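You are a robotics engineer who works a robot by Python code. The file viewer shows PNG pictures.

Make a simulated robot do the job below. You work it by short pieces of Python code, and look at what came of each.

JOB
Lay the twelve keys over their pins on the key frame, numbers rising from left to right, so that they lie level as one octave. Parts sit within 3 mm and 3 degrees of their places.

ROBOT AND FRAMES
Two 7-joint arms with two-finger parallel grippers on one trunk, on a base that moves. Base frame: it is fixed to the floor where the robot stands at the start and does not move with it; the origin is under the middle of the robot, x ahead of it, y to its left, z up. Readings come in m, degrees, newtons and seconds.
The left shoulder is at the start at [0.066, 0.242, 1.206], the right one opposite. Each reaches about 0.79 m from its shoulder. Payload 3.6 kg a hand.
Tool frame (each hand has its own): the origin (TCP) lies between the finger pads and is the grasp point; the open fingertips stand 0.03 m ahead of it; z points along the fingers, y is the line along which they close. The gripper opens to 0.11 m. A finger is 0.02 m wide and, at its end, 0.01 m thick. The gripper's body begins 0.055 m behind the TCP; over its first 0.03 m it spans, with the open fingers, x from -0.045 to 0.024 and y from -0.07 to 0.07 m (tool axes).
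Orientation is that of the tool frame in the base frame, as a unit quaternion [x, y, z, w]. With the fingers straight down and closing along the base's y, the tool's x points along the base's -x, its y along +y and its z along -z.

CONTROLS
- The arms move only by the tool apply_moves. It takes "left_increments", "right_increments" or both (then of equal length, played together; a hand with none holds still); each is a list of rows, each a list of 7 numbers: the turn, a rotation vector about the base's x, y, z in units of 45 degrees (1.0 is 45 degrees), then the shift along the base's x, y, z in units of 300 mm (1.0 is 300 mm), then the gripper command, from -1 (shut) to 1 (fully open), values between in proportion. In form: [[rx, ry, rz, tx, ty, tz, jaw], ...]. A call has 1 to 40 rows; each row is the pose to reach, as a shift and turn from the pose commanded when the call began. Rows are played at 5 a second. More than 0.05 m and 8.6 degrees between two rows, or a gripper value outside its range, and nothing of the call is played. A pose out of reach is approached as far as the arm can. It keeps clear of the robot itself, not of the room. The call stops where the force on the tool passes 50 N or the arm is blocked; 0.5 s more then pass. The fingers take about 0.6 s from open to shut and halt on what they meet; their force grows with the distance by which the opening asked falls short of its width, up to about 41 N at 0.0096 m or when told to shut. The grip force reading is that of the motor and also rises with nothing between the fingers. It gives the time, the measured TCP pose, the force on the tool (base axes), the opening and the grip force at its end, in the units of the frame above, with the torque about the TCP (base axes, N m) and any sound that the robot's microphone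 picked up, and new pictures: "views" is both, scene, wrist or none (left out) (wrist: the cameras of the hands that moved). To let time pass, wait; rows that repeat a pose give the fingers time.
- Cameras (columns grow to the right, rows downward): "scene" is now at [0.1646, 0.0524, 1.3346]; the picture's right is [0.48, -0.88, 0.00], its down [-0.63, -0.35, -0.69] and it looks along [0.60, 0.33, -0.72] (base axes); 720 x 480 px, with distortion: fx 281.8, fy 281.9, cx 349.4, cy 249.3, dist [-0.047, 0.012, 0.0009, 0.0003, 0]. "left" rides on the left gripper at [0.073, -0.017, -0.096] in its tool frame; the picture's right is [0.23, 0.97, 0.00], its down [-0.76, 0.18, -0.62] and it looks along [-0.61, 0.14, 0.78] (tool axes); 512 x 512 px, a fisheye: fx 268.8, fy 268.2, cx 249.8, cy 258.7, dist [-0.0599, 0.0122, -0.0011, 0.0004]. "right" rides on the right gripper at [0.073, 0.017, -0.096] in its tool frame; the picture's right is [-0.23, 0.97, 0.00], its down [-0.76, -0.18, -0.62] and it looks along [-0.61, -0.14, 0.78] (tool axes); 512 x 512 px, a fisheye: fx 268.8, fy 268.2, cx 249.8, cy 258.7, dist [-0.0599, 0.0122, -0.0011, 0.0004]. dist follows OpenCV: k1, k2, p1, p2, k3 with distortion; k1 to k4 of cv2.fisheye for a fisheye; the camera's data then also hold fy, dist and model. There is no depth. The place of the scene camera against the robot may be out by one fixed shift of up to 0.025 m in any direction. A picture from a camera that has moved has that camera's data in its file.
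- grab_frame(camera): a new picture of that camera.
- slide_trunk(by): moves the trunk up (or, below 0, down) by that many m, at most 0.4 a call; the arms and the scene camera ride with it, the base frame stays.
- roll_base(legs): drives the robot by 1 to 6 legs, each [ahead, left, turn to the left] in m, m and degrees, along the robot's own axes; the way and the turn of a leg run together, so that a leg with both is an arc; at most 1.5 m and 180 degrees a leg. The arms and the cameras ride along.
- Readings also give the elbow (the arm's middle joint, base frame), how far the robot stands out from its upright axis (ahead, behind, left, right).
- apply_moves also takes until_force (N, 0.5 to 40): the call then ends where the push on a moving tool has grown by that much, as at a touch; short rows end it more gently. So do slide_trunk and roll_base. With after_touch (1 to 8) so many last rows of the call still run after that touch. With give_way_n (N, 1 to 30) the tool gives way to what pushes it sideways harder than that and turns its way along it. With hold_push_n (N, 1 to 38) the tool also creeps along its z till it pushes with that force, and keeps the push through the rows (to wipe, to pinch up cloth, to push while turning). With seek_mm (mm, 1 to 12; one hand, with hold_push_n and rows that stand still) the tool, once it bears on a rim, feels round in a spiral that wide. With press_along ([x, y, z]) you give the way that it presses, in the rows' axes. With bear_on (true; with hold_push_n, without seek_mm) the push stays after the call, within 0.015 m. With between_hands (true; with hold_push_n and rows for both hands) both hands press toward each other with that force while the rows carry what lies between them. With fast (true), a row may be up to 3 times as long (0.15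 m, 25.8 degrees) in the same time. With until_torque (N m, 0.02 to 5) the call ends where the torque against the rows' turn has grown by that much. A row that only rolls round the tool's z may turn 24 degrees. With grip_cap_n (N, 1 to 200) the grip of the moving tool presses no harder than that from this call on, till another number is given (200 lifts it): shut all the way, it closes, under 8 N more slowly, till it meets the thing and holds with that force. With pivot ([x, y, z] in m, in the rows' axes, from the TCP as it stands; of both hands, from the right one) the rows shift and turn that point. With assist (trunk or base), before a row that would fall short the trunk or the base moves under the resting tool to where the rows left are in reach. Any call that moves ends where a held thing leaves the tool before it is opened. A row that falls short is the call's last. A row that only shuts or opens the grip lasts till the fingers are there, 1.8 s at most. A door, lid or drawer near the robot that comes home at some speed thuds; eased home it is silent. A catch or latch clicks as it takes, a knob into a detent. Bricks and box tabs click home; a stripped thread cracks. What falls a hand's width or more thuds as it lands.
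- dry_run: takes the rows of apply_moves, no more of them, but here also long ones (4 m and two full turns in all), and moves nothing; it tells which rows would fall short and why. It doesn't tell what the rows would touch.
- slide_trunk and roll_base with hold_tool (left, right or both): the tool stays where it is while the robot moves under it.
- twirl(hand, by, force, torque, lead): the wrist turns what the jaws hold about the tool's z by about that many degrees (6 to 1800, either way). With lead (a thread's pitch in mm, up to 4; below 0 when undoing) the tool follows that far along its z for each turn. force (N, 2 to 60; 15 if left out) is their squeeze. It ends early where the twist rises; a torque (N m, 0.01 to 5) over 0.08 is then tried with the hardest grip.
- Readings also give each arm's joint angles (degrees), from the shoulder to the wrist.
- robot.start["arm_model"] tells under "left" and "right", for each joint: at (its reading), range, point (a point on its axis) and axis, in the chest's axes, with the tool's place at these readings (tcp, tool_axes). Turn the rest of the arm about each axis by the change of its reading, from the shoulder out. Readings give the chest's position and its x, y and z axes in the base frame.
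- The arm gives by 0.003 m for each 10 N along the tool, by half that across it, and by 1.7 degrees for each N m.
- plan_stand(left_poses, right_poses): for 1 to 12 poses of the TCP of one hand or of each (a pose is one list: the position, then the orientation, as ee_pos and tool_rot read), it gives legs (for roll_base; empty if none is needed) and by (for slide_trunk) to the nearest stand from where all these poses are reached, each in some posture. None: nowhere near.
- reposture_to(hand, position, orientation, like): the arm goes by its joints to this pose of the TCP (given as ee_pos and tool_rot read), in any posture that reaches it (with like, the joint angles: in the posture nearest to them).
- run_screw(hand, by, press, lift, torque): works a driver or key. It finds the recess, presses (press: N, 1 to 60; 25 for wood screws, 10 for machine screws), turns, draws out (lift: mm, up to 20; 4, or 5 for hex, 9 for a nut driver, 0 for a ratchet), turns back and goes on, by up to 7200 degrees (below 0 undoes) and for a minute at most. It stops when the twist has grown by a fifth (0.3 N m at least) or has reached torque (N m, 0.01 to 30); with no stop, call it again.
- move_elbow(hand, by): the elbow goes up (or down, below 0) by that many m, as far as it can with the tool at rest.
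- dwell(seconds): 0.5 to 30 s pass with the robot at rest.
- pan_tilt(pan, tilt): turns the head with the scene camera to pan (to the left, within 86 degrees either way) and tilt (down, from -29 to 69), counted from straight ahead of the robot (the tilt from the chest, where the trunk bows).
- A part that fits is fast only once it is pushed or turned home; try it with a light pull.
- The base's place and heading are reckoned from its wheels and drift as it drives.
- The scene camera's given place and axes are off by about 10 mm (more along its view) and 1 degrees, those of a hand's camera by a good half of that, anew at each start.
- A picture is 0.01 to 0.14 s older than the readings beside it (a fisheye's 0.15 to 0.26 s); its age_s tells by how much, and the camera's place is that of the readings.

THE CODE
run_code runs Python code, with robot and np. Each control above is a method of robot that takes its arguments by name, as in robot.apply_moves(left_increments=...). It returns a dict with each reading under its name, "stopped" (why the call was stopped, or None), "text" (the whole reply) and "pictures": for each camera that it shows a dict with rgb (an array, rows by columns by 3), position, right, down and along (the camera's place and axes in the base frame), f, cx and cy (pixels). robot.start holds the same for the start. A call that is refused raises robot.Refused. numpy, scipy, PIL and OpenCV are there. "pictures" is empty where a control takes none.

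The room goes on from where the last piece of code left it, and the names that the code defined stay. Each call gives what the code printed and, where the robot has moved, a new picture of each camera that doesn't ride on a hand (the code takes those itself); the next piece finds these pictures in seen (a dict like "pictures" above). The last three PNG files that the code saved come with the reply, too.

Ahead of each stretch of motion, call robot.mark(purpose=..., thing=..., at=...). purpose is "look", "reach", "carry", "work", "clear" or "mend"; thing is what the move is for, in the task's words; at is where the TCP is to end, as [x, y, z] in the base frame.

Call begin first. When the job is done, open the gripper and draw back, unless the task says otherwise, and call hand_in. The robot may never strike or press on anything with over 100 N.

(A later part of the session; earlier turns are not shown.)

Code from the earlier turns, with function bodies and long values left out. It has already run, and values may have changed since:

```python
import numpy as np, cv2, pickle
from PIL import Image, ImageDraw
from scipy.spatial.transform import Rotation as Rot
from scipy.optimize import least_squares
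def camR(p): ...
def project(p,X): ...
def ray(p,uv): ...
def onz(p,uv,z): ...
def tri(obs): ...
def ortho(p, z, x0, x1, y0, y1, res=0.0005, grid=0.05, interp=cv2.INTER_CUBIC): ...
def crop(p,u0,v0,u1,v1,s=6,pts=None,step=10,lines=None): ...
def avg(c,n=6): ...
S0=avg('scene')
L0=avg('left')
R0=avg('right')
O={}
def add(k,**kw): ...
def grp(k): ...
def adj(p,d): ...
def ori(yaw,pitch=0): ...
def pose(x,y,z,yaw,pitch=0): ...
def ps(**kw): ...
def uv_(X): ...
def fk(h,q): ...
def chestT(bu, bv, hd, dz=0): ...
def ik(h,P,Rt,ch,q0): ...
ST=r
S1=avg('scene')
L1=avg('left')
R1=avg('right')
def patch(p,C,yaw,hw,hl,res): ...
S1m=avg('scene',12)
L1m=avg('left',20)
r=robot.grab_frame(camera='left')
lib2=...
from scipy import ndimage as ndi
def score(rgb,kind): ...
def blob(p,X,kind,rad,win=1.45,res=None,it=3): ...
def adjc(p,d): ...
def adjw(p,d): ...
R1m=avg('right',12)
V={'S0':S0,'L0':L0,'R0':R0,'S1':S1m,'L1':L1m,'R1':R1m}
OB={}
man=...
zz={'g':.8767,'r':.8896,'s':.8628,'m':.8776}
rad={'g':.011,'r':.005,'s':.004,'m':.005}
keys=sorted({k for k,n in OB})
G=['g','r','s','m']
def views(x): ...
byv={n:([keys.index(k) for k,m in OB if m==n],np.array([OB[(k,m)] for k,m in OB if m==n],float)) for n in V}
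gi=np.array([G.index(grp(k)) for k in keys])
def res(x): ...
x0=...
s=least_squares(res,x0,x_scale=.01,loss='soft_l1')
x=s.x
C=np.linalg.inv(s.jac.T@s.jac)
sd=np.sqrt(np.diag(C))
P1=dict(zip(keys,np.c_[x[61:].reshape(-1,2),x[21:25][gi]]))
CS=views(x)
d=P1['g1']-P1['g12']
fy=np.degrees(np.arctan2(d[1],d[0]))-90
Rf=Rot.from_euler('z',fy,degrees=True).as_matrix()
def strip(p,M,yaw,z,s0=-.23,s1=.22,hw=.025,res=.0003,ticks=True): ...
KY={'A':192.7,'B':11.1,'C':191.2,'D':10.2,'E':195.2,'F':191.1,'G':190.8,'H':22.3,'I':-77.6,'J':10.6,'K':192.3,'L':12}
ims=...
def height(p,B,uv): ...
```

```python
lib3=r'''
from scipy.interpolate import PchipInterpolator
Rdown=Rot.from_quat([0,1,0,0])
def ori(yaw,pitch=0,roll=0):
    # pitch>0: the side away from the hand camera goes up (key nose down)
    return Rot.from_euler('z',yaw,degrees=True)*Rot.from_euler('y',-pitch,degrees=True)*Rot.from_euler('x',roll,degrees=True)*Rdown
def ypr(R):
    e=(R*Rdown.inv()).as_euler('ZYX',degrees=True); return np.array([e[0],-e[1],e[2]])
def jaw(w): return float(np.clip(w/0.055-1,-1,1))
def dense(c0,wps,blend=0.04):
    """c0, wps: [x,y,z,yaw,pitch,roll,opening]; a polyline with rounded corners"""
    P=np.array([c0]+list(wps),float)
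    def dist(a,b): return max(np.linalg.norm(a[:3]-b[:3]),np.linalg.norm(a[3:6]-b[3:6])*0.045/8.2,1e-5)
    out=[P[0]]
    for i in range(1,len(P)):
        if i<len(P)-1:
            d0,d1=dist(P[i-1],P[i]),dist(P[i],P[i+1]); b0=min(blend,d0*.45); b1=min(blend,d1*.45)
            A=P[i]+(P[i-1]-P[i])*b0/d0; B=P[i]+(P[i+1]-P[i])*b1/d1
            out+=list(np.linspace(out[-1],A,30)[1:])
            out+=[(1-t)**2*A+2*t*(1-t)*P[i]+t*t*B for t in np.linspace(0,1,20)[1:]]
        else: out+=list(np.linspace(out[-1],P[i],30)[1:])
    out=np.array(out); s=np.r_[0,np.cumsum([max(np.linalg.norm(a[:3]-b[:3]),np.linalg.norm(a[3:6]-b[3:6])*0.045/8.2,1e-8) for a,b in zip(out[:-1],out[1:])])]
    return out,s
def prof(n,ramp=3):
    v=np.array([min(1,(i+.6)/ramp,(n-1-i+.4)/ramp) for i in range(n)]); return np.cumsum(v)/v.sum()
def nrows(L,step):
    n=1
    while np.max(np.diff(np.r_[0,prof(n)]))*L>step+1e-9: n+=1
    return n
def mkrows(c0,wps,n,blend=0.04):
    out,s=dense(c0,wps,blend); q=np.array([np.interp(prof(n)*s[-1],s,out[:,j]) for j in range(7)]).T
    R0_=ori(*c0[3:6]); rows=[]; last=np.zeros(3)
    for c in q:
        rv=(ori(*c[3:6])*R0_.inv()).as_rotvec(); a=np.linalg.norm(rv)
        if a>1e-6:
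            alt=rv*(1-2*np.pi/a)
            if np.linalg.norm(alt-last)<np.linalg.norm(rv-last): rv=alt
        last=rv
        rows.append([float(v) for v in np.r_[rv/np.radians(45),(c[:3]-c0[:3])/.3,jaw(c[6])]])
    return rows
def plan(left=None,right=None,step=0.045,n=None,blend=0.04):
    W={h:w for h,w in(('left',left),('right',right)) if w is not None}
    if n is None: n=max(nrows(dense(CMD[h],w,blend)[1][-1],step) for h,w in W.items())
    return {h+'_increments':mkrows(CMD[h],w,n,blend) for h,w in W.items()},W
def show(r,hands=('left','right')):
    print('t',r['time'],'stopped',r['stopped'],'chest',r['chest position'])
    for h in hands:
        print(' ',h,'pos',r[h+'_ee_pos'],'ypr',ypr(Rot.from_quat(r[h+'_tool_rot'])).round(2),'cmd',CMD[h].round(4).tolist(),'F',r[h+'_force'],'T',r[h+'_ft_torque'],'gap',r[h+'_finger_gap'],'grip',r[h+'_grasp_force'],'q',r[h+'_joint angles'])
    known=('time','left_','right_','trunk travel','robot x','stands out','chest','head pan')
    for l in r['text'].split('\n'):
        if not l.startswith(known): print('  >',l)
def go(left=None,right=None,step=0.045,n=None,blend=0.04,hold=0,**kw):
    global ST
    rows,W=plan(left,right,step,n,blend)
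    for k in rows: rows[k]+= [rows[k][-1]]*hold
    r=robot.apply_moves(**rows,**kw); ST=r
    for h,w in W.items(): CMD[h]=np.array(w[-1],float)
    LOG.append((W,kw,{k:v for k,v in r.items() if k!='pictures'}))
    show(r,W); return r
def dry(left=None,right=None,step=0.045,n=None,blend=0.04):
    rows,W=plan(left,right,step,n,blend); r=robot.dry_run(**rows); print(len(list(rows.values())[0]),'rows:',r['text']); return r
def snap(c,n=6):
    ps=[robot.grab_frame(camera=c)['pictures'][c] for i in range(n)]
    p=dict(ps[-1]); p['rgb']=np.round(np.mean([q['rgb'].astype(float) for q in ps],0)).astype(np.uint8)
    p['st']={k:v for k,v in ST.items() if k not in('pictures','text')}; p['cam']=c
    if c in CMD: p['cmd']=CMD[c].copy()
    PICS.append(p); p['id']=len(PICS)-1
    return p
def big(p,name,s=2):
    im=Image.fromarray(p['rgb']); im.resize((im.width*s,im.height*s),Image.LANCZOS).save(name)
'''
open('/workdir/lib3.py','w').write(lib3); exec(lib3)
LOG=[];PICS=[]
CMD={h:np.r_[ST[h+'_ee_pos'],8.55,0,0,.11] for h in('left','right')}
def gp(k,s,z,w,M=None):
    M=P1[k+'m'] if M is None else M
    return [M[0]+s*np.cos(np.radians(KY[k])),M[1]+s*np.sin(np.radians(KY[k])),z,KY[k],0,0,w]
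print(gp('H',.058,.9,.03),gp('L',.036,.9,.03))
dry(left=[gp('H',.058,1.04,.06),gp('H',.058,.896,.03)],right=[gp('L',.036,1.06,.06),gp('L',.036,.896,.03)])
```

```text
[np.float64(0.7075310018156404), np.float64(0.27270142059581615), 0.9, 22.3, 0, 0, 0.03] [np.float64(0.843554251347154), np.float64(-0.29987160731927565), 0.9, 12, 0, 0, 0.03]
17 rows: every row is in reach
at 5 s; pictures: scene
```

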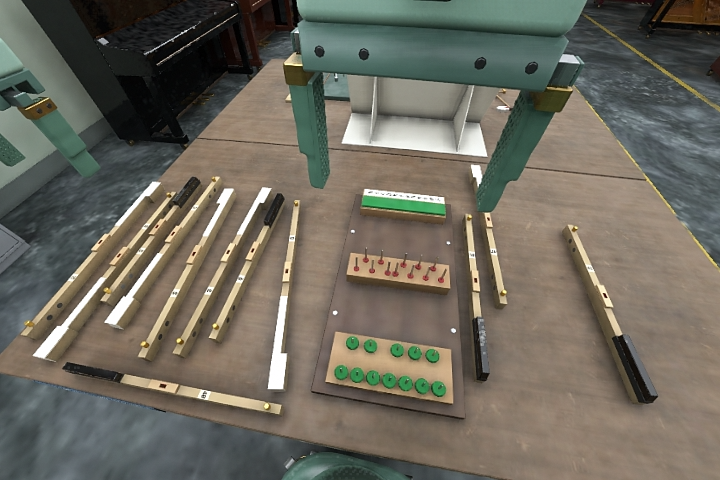

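```python
gH=gp('H',.058,1.01,.06)
robot.mark(purpose='reach',thing='key 40 (left hand) and key 41 (right hand)',at=[float(v) for v in gH[:3]])
go(left=[gH],right=[[.73,-.12,1.07,10.5,0,0,.07]])
L2=snap('left');R2=snap('right');S2=snap('scene')
big(L2,'a.png');big(R2,'b.png')
```

```text
t 7.9 stopped None chest [0.2993, -0.0113, 1.2096]
  left pos [0.7065, 0.274, 1.0111] ypr [2.226e+01 2.000e-02 1.100e-01] cmd [0.7075, 0.2727, 1.01, 22.3, 0.0, 0.0, 0.06] F [0.1, -0.2, 0.4] T [0.01, 0.03, 0.03] gap 0.0606 grip 0.1 q [80.6, 43.0, -68.3, 101.1, 125.2, -127.8, 114.0]
  right pos [0.7316, -0.1187, 1.0689] ypr [10.33 -0.1   0.12] cmd [0.73, -0.12, 1.07, 10.5, 0.0, 0.0, 0.07] F [-0.3, -0.2, -0.5] T [0.01, 0.04, 0.01] gap 0.0699 grip 0.1 q [117.0, 39.7, -105.3, 107.6, 134.6, -100.0, 94.0]
  > left joints allow a turn about the tool's z of: [310.0, -70.0]
  > right joints allow a turn about the tool's z of: [110.0, -310.0]
at 8 s; pictures: scene, a.png, b.png
```

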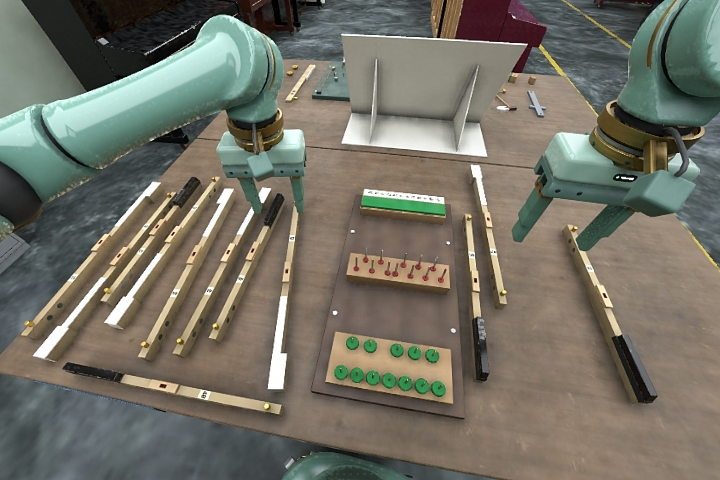

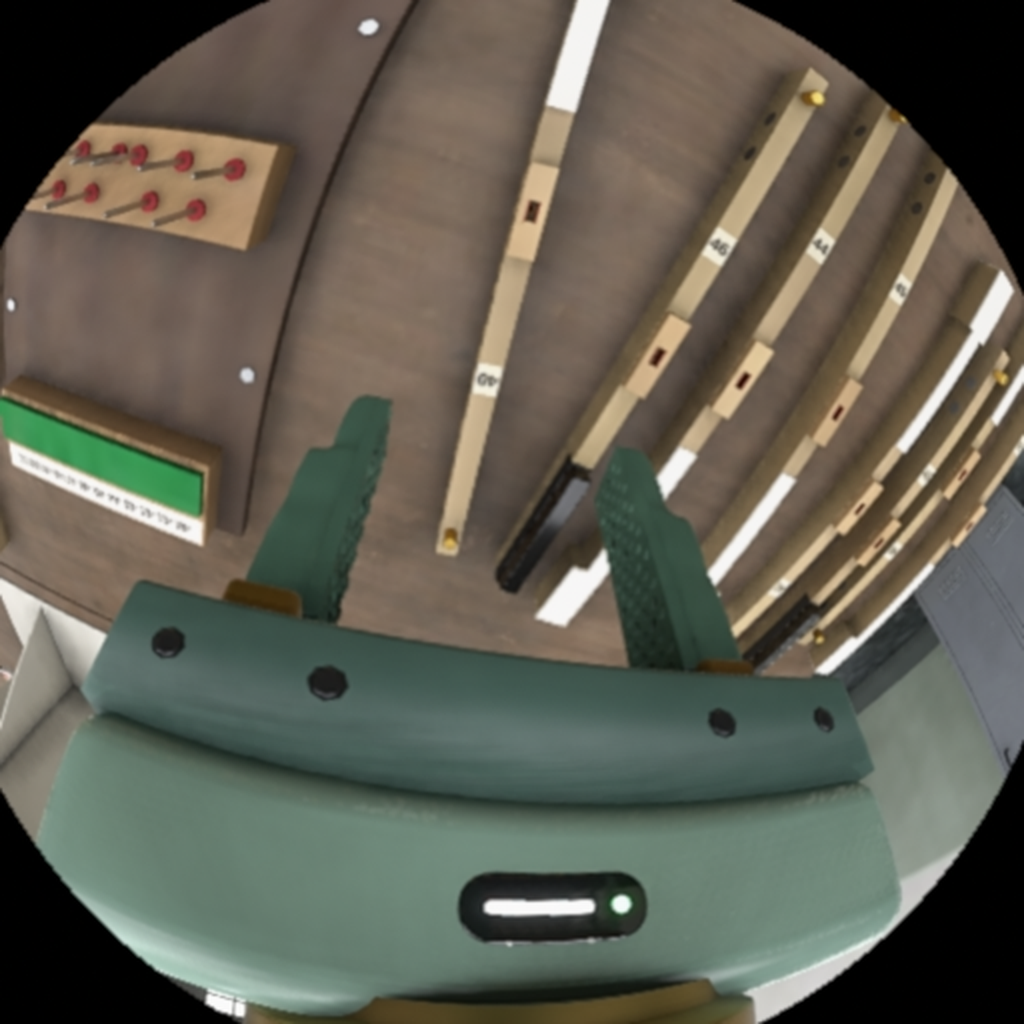

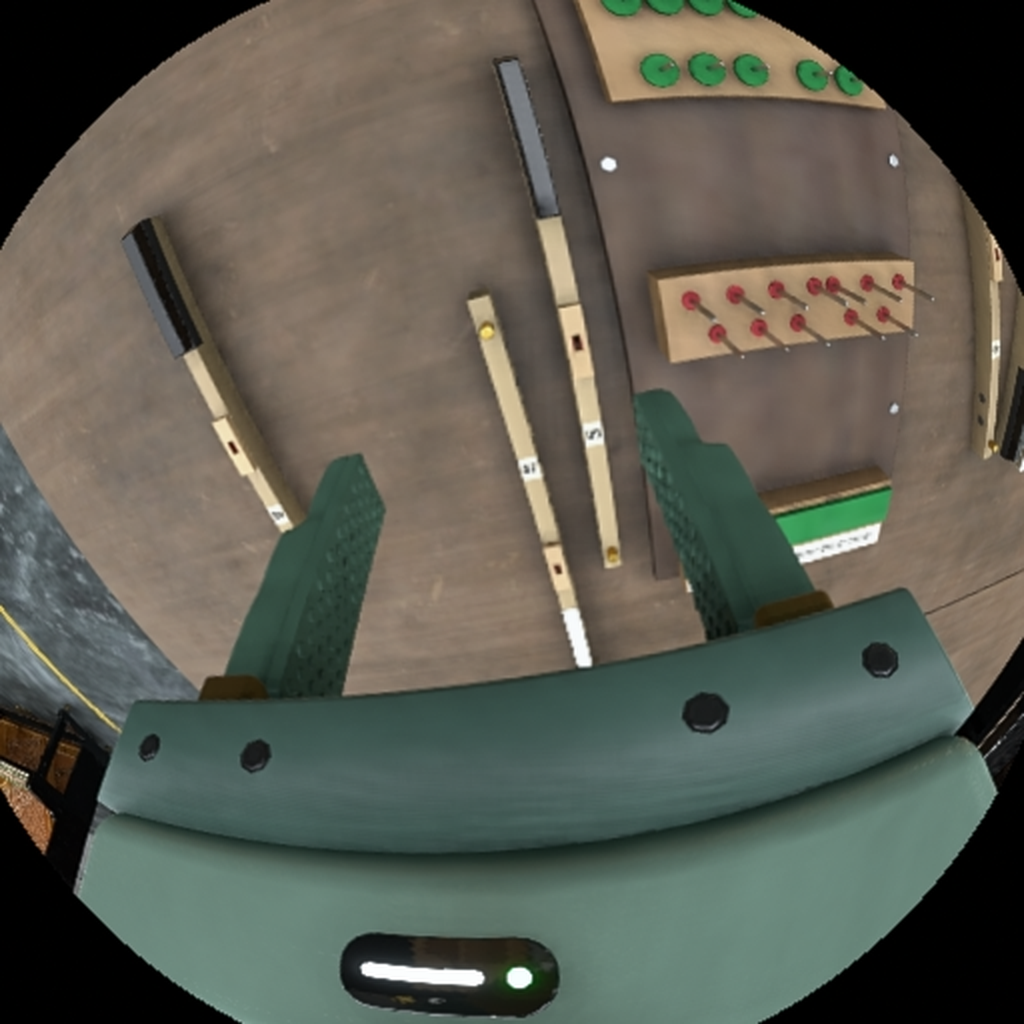

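```python
crop(L2,230,40,310,150,10).save('a.png')
crop(L2,10,50,160,140,9).save('b.png')
crop(R2,260,10,480,200,6).save('c.png')
for h,p in(('left',L2),('right',R2)):
    st=p['st'];Rt=Rot.from_quat(st[h+'_tool_rot']).as_matrix()
    print(h,(Rt.T@(p['position']-np.array(st[h+'_ee_pos']))).round(4),(camR(p)@Rt).round(4).tolist())
```

```text
left [ 0.0722 -0.0164 -0.0956] [[0.2274, 0.9738, -0.0021], [-0.7611, 0.1764, -0.6242], [-0.6075, 0.1436, 0.7813]]
right [ 0.0732  0.0163 -0.0951] [[-0.2258, 0.9742, -0.0007], [-0.7616, -0.177, -0.6234], [-0.6074, -0.1402, 0.7819]]
at 8 s; pictures: a.png, b.png, c.png
```

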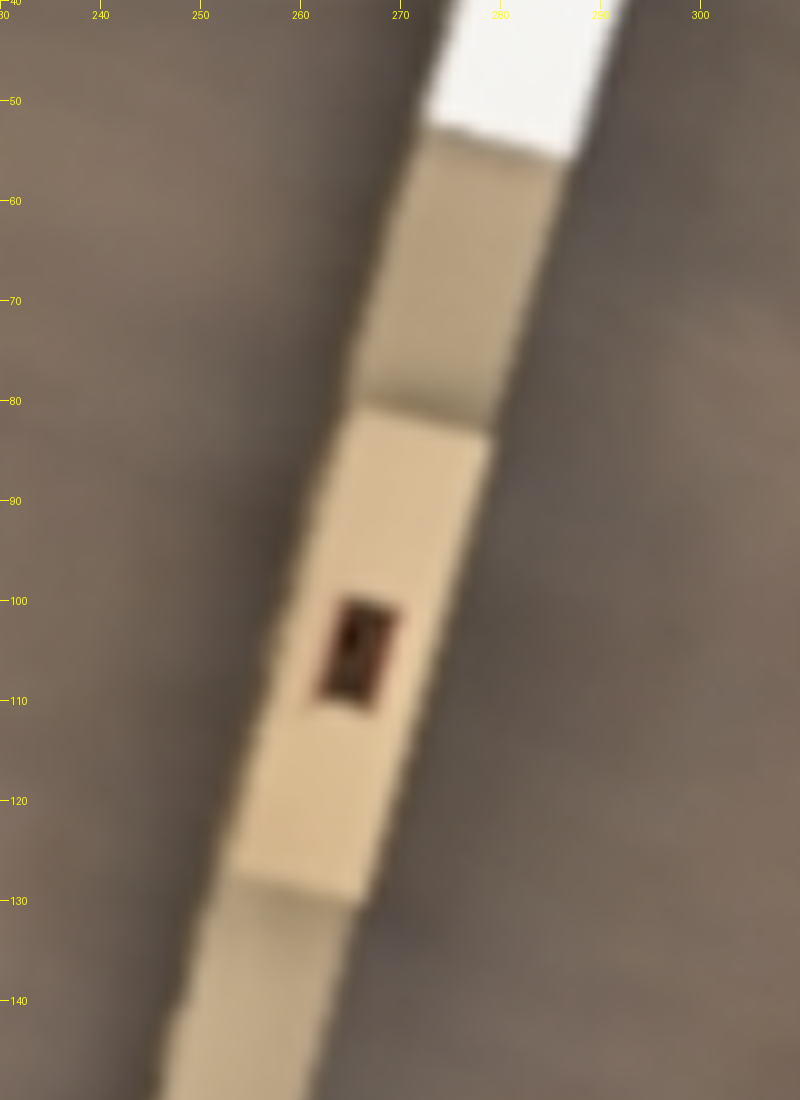

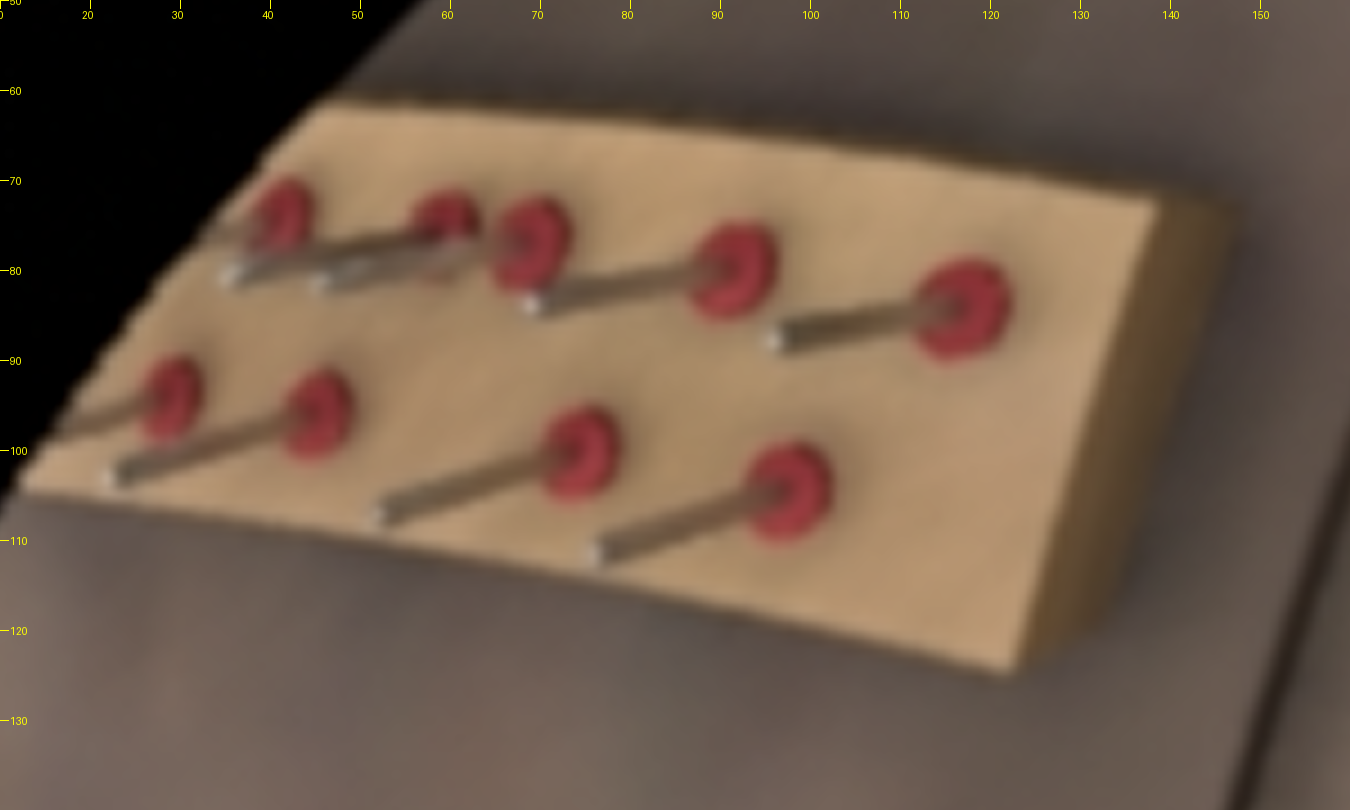

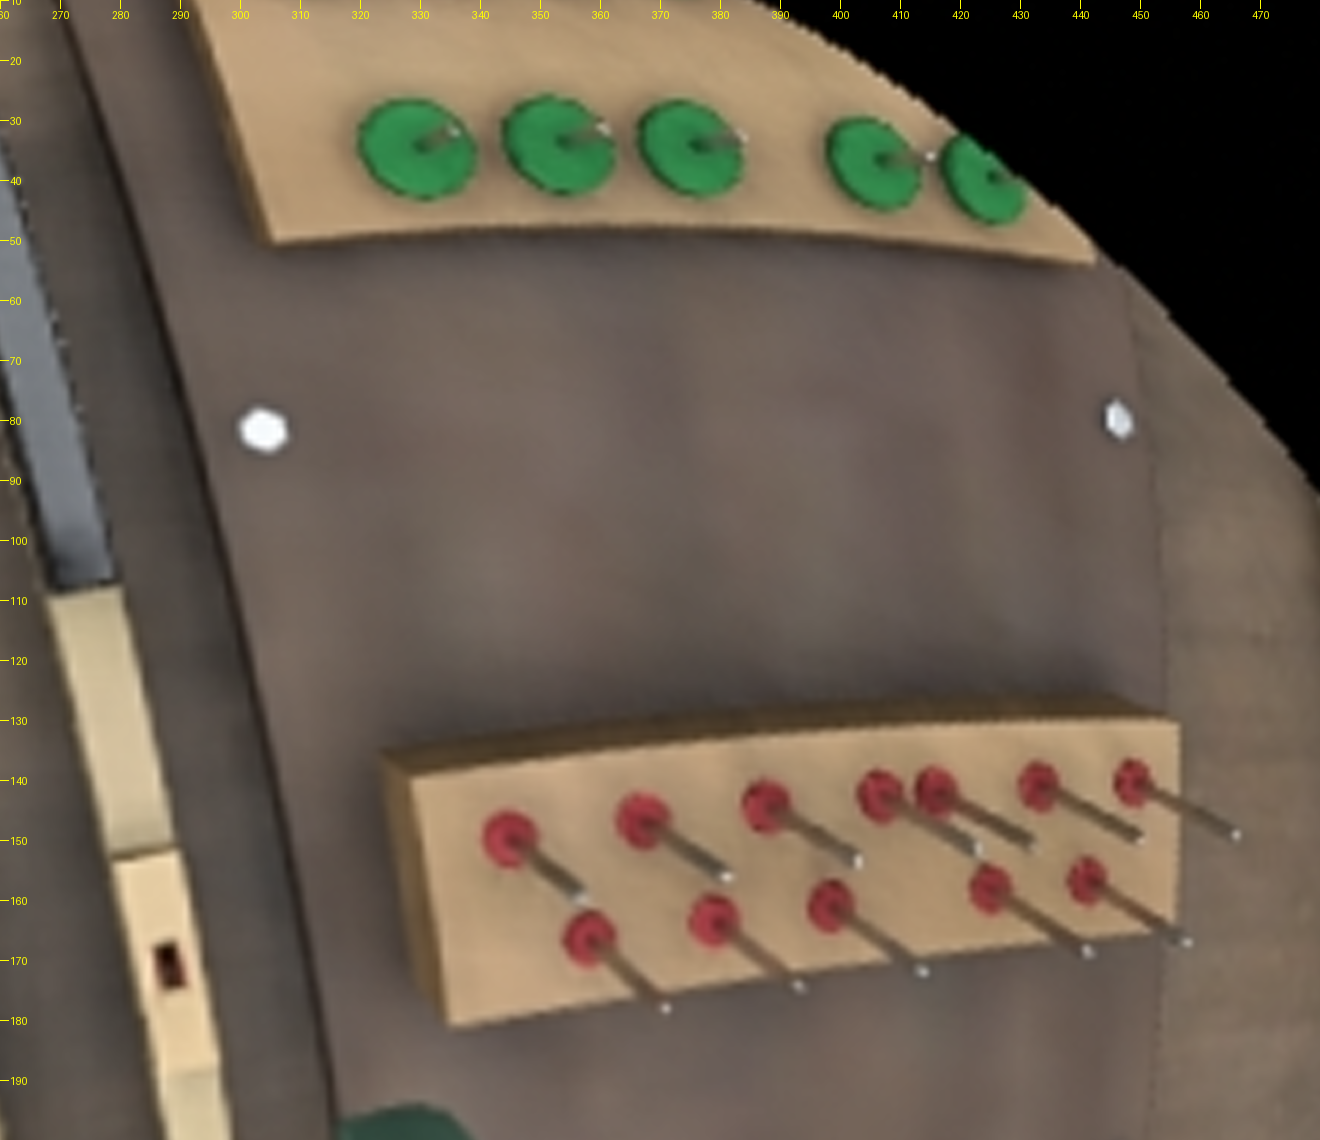

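```python
lib4=r'''
class Ln:
    def __init__(s,d): s.d=d
    def __add__(s,o):
        o=o if isinstance(o,Ln) else Ln({'':o}); d=dict(s.d)
        for k,v in o.d.items(): d[k]=d.get(k,0)+v
        return Ln(d)
    __radd__=__add__
    def __mul__(s,c): return Ln({k:v*c for k,v in s.d.items()})
    __rmul__=__mul__
    def __neg__(s): return s*-1
    def __sub__(s,o): return s+(o*-1)
    def __rsub__(s,o): return s*-1+o
    def val(s): return sum(v*(SH[k] if k else 1) for k,v in s.d.items())
def Pm(n): return Ln({n:1.0})
def val(e): return e.val() if isinstance(e,Ln) else e
WH=[40,42,44,45,47,49,51]; BL=[41,43,46,48,50]
SH={'rr':5,'rt':2.7,'gr':10.5,'gt':5,'gz':-12,'sr':4,'sz':-25,'gxw':-177.2,'gxb':-131.2,'rxb':22,
    'b0':-14,'b1':36,'f0':-196,'f1':-115.5,'yl':16.3,'yr':-167.2,'k0':165,'k1':200,'k2':226,'kz':-1,'kz2':-4,'kyl':14,'kyr':-165,
    'sx0':-79.5,'sx1':109.7,'syl':24.4,'syr':-175.3,'ph':35,
    'h':21.5,'ht':1.5,'hb':5.5,'bl':22,'ml':4.5,'mw':2.5,'wf':-200,'wh':-150,'wt':-50,'wb':199,'wl':84,'ll':8,'hw':11.2,
    'bt':-72,'bb':177,'bll':62,'bf':-170,'bh':12,'w1':6.4,'w2':6.2,'w3':6.2,'w4':6.2}
for n in range(40,52):
    k=n-39; SH[f'y{n}']=(Rf.T@(P1[f'r{k}']-P1['r1']))[1]*986.5
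    if n in WH: SH[f'g{n}']=(Rf.T@(P1[f'g{k}']-P1['r1']))[1]*986.5
def hwid(n): return Pm('w1' if n in(40,42,44) else 'w2' if n in WH else 'w3' if n<44 else 'w4')
class Model:
    def __init__(s): s.S=[]; s.boxes=[]
    def line(s,a,b,nrm,pol,tag,ds=3.0,margin=1.5):
        A=np.array([val(e) for e in a]);B=np.array([val(e) for e in b]);L=np.linalg.norm(B-A)
        n=max(1,int((L-2*margin)/ds)+1)
        ts=np.linspace(margin/L,1-margin/L,n) if n>1 else [.5]
        for t in ts: s.S.append(([e*(1-t)+f*t for e,f in zip(a,b)],(B-A)/L,np.array(nrm,float),pol,tag,0))
    def rect(s,x0,x1,y0,y1,z,pol,tag,ds=3.0,sides='fblr',margin=1.5):
        if 'f' in sides: s.line((x0,y0,z),(x0,y1,z),(-1,0,0),pol,tag+'f',ds,margin)
        if 'b' in sides: s.line((x1,y0,z),(x1,y1,z),(1,0,0),pol,tag+'b',ds,margin)
        if 'r' in sides: s.line((x0,y0,z),(x1,y0,z),(0,-1,0),pol,tag+'r',ds,margin)
        if 'l' in sides: s.line((x0,y1,z),(x1,y1,z),(0,1,0),pol,tag+'l',ds,margin)
    def disc(s,x,y,z,r,t,pol,tag,n=16):
        for a in np.arange(n)*2*np.pi/n:
            c,sn=float(np.cos(a)),float(np.sin(a)); T=np.array([-sn,c,0]);N=np.array([c,sn,0])
            if t is None: s.S.append(([x+r*c,y+r*sn,z],T,N,pol,tag,0))
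            else:
                s.S.append(([x+r*c,y+r*sn,z],T,N,pol,tag,-1)); s.S.append(([x+r*c,y+r*sn,z-t],T,N,pol,tag,1))
    def done(s):
        names=list(SH); s.A=np.zeros((len(s.S),3,len(names))); s.X0=np.zeros((len(s.S),3))
        for i,q in enumerate(s.S):
            for j,e in enumerate(q[0]):
                if isinstance(e,Ln):
                    for k,v in e.d.items():
                        if k: s.A[i,j,names.index(k)]=v
                        else: s.X0[i,j]=v
                else: s.X0[i,j]=e
        s.T=np.array([q[1] for q in s.S]);s.N=np.array([q[2] for q in s.S]);s.pol=np.array([q[3] for q in s.S]);s.tag=np.array([q[4] for q in s.S]);s.face=np.array([q[5] for q in s.S]); return s
    def X(s): return (s.X0+s.A@np.array(list(SH.values()),float))/1000
    def B(s): return np.array([[val(e) for e in b] for b in s.boxes])/1000
def pinxy(n):
    y=Pm(f'y{n}') if n!=40 else Ln({'':0.})
    return ((Ln({'':0.}),y),(Pm('gxw'),Pm(f'g{n}'))) if n in WH else ((Pm('rxb'),y),(Pm('gxb'),y))
def frame_model():
    m=Model(); P=Pm   # pol=+1: brighter inside
    for n in range(40,52):
        (bx,by),(gx,gy)=pinxy(n)
        m.disc(bx,by,Ln({'':0.}),P('rr'),P('rt'),-1,f'r{n}',16); m.disc(gx,gy,P('gz'),P('gr'),P('gt'),-1,f'g{n}',20)
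        m.boxes+=[(bx-1.8,bx+1.8,by-1.8,by+1.8,0,P('ph')),(gx-1.8,gx+1.8,gy-1.8,gy+1.8,P('gz'),P('gz')+20)]
    for x in('sx0','sx1'):
        for y in('syl','syr'): m.disc(P(x),P(y),P('sz'),P('sr'),None,1,'s',12)
    m.rect(P('b0'),P('b1'),P('yr'),P('yl'),-P('rt'),1,'bal',4)
    m.rect(P('f0'),P('f1'),P('yr'),P('yl'),P('gz')-P('gt'),1,'fr',4)
    m.rect(P('k1'),P('k2'),P('yr'),P('yl'),P('kz2'),1,'st',4,'blr')
    m.line((P('k1'),P('kyr'),P('kz')),(P('k1'),P('kyl'),P('kz')),(1,0,0),-1,'felt',4,4)
    m.boxes+=[(P('b0'),P('b1'),P('yr'),P('yl'),-26,-P('rt'))]
    return m.done()
def key_model(n):
    # origin: under the middle of the slot, on the key's underside; x to the back
    m=Model(); P=Pm; w=hwid(n); h=P('h'); hb=P('h')+P('hb'); wh=n in WH
    t=P('wt') if wh else P('bt'); b=P('wb') if wh else P('bb'); l=P('wl') if wh else P('bll')
    m.rect(t+2,-P('bl')-2,-w,w,h,1,'top',3,'lr'); m.rect(P('bl')+2,l-P('ll')-1,-w,w,h,1,'top',3,'lr')
    m.rect(l+P('ll')+1,b-26,-w,w,h,1,'top',3,'lr'); m.rect(b-26,b,-w,w,h,1,'end',2,'b')
    m.rect(l-P('ll'),l+P('ll'),-w,w,h,1,'lab',2,'fb',2)
    m.rect(-P('bl'),P('bl'),-w,w,hb,1,'but',3,'lr'); m.rect(-P('bl'),P('bl'),-w,w,hb,1,'bue',2,'fb',2)
    m.rect(-P('ml'),P('ml'),-P('mw'),P('mw'),hb,-1,'mor',1.2,'fblr',1.2)
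    if wh:
        ht=P('h')+P('ht'); off=P(f'g{n}')-pinxy(n)[0][1]
        m.rect(P('wh')+2,t,-w,w,ht,1,'iv',3,'lr'); m.rect(P('wh'),t,-w,w,ht,1,'ive',2,'b',2)
        m.rect(P('wf'),P('wh'),off-P('hw'),off+P('hw'),ht,1,'hd',3,'flr')
        m.boxes+=[(P('wf'),P('wh'),off-P('hw'),off+P('hw'),0,ht),(P('wh'),t,-w,w,0,ht),(t,b,-w,w,0,h)]
    else:
        m.boxes+=[(P('bf'),t,-w,w,0,h+P('bh')),(t,b,-w,w,0,h)]
    m.boxes+=[(-P('bl'),P('bl'),-w,w,h,hb),(b-21,b-13,-4,4,h,h+14)]
    return m.done()
def build():
    global MOD
    MOD={'F':frame_model(),**{n:key_model(n) for n in range(40,52)}}
def occl(o,X,R,t,B,eps=0.0003):
    ol=R.T@(o-t); d=(X-o)@R; hit=np.zeros(len(X),bool); d=np.where(np.abs(d)<1e-9,1e-9,d)
    for b in B:
        lo=b[0::2]+eps; hi=b[1::2]-eps; t0=(lo-ol)/d; t1=(hi-ol)/d
        tn=np.minimum(t0,t1).max(1); tf=np.maximum(t0,t1).min(1); hit|=(tn<tf)&(tn<1)&(tf>0)
    return hit
def badmask(p):
    if 'bad' in p: return p['bad']
    f=cv2.GaussianBlur(p['rgb'],(0,0),1).astype(float); R,G,B=f[...,0],f[...,1],f[...,2]
    m=(G>R*1.15+3)&(B>R*1.02)&(B>G*.68)
    m=cv2.morphologyEx(m.astype(np.uint8),cv2.MORPH_OPEN,np.ones((5,5),np.uint8))
    if p['model']=='fisheye':
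        yy,xx=np.mgrid[:512,:512]; m|=(f.max(2)<6)&(np.hypot(xx-255,yy-255)>240)
        cv2.fillPoly(m,[np.array([(0,512),(40,340),(68,290),(180,314),(280,329),(440,335),(512,512)] if p['cam']=='left' else [(0,512),(64,348),(180,345),(280,333),(452,293),(490,360),(512,512)],np.int32)],1)
    m[:2]=1;m[-2:]=1;m[:,:2]=1;m[:,-2:]=1
    p['bad']=cv2.dilate(m,np.ones((7,7),np.uint8))>0
    p['lum']=(p['rgb'].astype(np.float32)@np.array([.3,.59,.11],np.float32))
    return p['bad']
def measure(p,cam,name,poses,win=3.0,tags=None,mincon=6):
    """poses: {name:(R,t)} of all things; edge points of thing `name` in picture p seen with camera cam"""
    m=MOD[name]; R,t=poses[name]; X=m.X()@R.T+t; T=m.T@R.T; N=m.N@R.T; o=np.asarray(cam['position'])
    fc=((o-X)*N).sum(1); ok=(m.face==0)|((m.face>0)==(fc>0))
    if tags is not None: ok&=np.array([g.startswith(tags) for g in m.tag])
    ok&=((X-o)@np.asarray(cam['along']))/np.linalg.norm(X-o,axis=1)>.35
    uv=project(cam,X); H,W=p['rgb'].shape[:2]; ok&=(uv[:,0]>3)&(uv[:,0]<W-4)&(uv[:,1]>3)&(uv[:,1]<H-4)
    bad=badmask(p); i=np.flatnonzero(ok); i=i[~bad[np.round(uv[i,1]).astype(int),np.round(uv[i,0]).astype(int)]]
    if len(i)==0: return None
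    px=np.linalg.norm(X[i]-o,axis=1)/cam['f']; hid=np.zeros(len(i),bool)
    for n,(R2,t2) in poses.items():
        B=MOD[n].B()
        for dn,dt in((0,0),(2.2,0),(-2.2,0),(0,1.5),(0,-1.5)):
            if n==name and n!='F' and (dn or dt): continue
            Bq=B[:-1] if (n==name=='F' and (dn or dt)) else B
            hid|=occl(o,X[i]+(N[i]*dn+T[i]*dt)*px[:,None],R2,t2,Bq)
    i=i[~hid]
    if len(i)==0: return None
    u=uv[i]; tt=project(cam,X[i]+T[i]*1e-4)-u; tt/=np.linalg.norm(tt,axis=1,keepdims=True)
    nn=np.c_[-tt[:,1],tt[:,0]]; nn*=np.sign(((project(cam,X[i]+N[i]*1e-4)-u)*nn).sum(1))[:,None]
    ds=.25; s=np.arange(-win-2,win+2+1e-6,ds)
    pr=0
    for a in(-.7,0,.7):
        q=(u[:,None]+s[None,:,None]*nn[:,None]+a*tt[:,None]).astype(np.float32)
        pr=pr+ndi.map_coordinates(p['lum'],[q[...,1],q[...,0]],order=3 if False else 1,mode='nearest')/3
    g=-ndi.gaussian_filter1d(pr,2.0,axis=1,order=1)/ds*m.pol[i][:,None]
    k0=int(2/ds); gg=g[:,k0:-k0]*np.exp(-.5*(s[k0:-k0]/(win*1.2))**2); k=gg.argmax(1)+k0; ar=np.arange(len(i))
    for _ in range(3): k=np.clip(k+(g[ar,k+1]>g[ar,k])-(g[ar,k-1]>g[ar,k]).astype(int),k0,len(s)-k0-1)
    pk=g[ar,k]; w=np.clip(g-.5*pk[:,None],0,None)*(np.abs(s[None]-s[k][:,None])<=1.75)
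    off=(w*s).sum(1)/(w.sum(1)+1e-9); good=(pk>mincon)&(k>k0)&(k<len(s)-k0-1)
    return dict(name=name,i=i[good],uv=(u+nn*off[:,None])[good],n=nn[good],con=pk[good],off=off[good])
def dproj(cam,X):
    u=project(cam,X); return u,np.stack([(project(cam,X+e*1e-6)-u)/1e-6 for e in np.eye(3)],-1)
def overlay(p,cam,poses,box,s,names=None,obs=None):
    im=crop(p,*box,s,step=0); d=ImageDraw.Draw(im)
    for n in names or poses:
        R,t=poses[n]; m=MOD[n]; X=m.X()@R.T+t; fc=((np.asarray(cam['position'])-X)*(m.N@R.T)).sum(1)
        X=X[(m.face==0)|((m.face>0)==(fc>0))]; X=X[(X-cam['position'])@np.asarray(cam['along'])>0.02]
        for q in project(cam,X):
            a,b=(q[0]-box[0])*s,(q[1]-box[1])*s; d.rectangle([a-.5,b-.5,a+.5,b+.5],fill=(255,0,255))
    for o in obs or []:
        if o:
            for q in o['uv']:
                a,b=(q[0]-box[0])*s,(q[1]-box[1])*s; d.rectangle([a-.5,b-.5,a+.5,b+.5],fill=(0,255,255))
    return im
def Rz(a): return Rot.from_euler('z',a,degrees=True).as_matrix()
'''
open('/workdir/lib4.py','w').write(lib4); exec(lib4); build()
NUM=dict(A=51,B=42,C=43,D=49,E=45,F=44,G=46,H=40,I=48,J=50,K=47,L=41)
for n,p in V.items(): p['cam']={'S':'scene','L':'left','R':'right'}[n[0]]
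# first: redo the point fit with the new views, for scale
V.update(L2=L2,R2=R2)
for k,uv in dict(Hm=(265.6,105.4),Gm=(328.8,178.3),Fm=(371.8,190.2),Em=(419.3,206.3),Dm=(430,254.5),screw=(184.5,13.5),screw4=(123.6,187.7),r1=(116.9,84.4),r2=(97.6,104.6),r3=(91.5,79.8),r4=(74.6,100.2),r5=(69,77),r7=(45.3,95.8),r9=(29.2,94.3)).items(): OB[(k,'L2')]=uv
for k,uv in dict(Jm=(288.4,170.8),Km=(279,284.5),Lm=(116.5,223.5),screw2=(304,81.6),screw=(446.4,79.8),screw4=(447.2,204.2),r12=(345,149.7),r11=(358.3,166.2),r10=(367.1,146.8),r9=(379,163.3),r8=(387.6,144.3),r7=(398.5,160.8),r6=(406.5,142.6),r3=(433.2,141),r1=(448.7,140.5),r4=(425,158),r2=(441.2,156.7),g11=(329.8,34.6),g9=(353.5,34),g7=(375.5,34.6),g4=(405.8,37.2)).items(): OB[(k,'R2')]=uv
NV=len(V); o0=25+6*NV
def views(x):
    cs={}
    for j,(n,p) in enumerate(V.items()):
        i='SLR'.index(n[0]); q=adjw(adjc(p,x[6*i:6*i+6]),x[25+6*j:31+6*j])
        if n[1]=='0':
            R_=Rot.from_euler('z',x[20]).as_matrix()
            for a in('right','down','along','position'): q[a]=R_@q[a]
            q['position']=q['position']+[x[18],x[19],0]
        cs[n]=q
    return cs
byv={n:([keys.index(k) for k,m in OB if m==n],np.array([OB[(k,m)] for k,m in OB if m==n],float)) for n in V}
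def res(x):
    cs=views(x); X=np.c_[x[o0:].reshape(-1,2),x[21:25][gi]]
    r=[x[0:3]/np.radians(1),x[3:6]/.012,x[6:9]/np.radians(.5),x[9:12]/.004,x[12:15]/np.radians(.5),x[15:18]/.004,x[18:20]/.01,x[20:21]/.01,(x[25:o0].reshape(NV,6)/([.002]*3+[.0007]*3)).ravel()]
    for n in V: r.append(((project(cs[n],X[byv[n][0]])-byv[n][1])/0.25).ravel())
    return np.concatenate(r)
s=least_squares(res,np.r_[x[:61],np.zeros(12),x[61:]],x_scale=.01,loss='soft_l1'); x2=s.x
print('rms px',np.sqrt(np.mean(s.fun[21+6*NV:]**2))*.25); sd=np.sqrt(np.diag(np.linalg.inv(s.jac.T@s.jac)))
for i,n in enumerate('SLR'): print(n,np.degrees(x2[6*i:6*i+3]).round(2),x2[6*i+3:6*i+6].round(4))
print('odo',x2[18:20].round(4),np.degrees(x2[20])); print(x2[21:25].round(4),sd[21:25].round(4))
print((x2[25:o0].reshape(NV,6)*([57.3]*3+[1000]*3)).round(2))
P2=dict(zip(keys,np.c_[x2[o0:].reshape(-1,2),x2[21:25][gi]])); CS=views(x2); MNT={n:x2[6*i:6*i+6].copy() for i,n in enumerate('SLR')}
d=P2['g1']-P2['g12']; fy=np.degrees(np.arctan2(d[1],d[0]))-90; print('frame yaw',fy,'span',np.linalg.norm(d),P2['r1'],P2['Hm'])
POSE={'F':(Rz(fy),P2['r1'].copy())}
for k,n in NUM.items(): POSE[n]=(Rz(KY[k]+fy-11.59),P2[k+'m']-[0,0,.027])
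overlay(L2,CS['L2'],POSE,(0,0,512,330),3).save('a.png')
overlay(R2,CS['R2'],POSE,(0,0,512,330),3).save('b.png')
```

```text
rms px 0.12468847243448931
S [-0.38 -0.81 -0.26] [-0.0011 -0.0068  0.0149]
L [-0.06  0.03 -0.17] [-0.0016 -0.0028 -0.0069]
R [ 0.6  -0.13  0.36] [-0.0009 -0.0006  0.002 ]
odo [-0.0005 -0.0005] 0.023057626693794152
[0.8822 0.8933 0.8688 0.8828] [0.0038 0.0038 0.0039 0.0038]
[[ 0.02  0.01 -0.01  0.52 -0.18 -0.08]
 [ 0.12 -0.08 -0.02 -0.28  0.39  0.62]
 [ 0.02 -0.01 -0.03 -0.16 -0.18  0.29]
 [-0.01 -0.    0.02 -0.4   0.27  0.1 ]
 [-0.02 -0.01  0.02  0.39 -0.64 -0.2 ]
 [-0.04 -0.    0.    0.04  0.38 -0.16]
 [-0.14  0.04  0.01 -0.15  0.06 -0.25]
 [ 0.03  0.03  0.01  0.12 -0.17 -0.17]]
frame yaw 11.75214478113351 span 0.14046163926691088 [0.69498625 0.12891935 0.89325632] [0.65041012 0.24927659 0.88277371]
at 8 s; pictures: a.png, b.png
```

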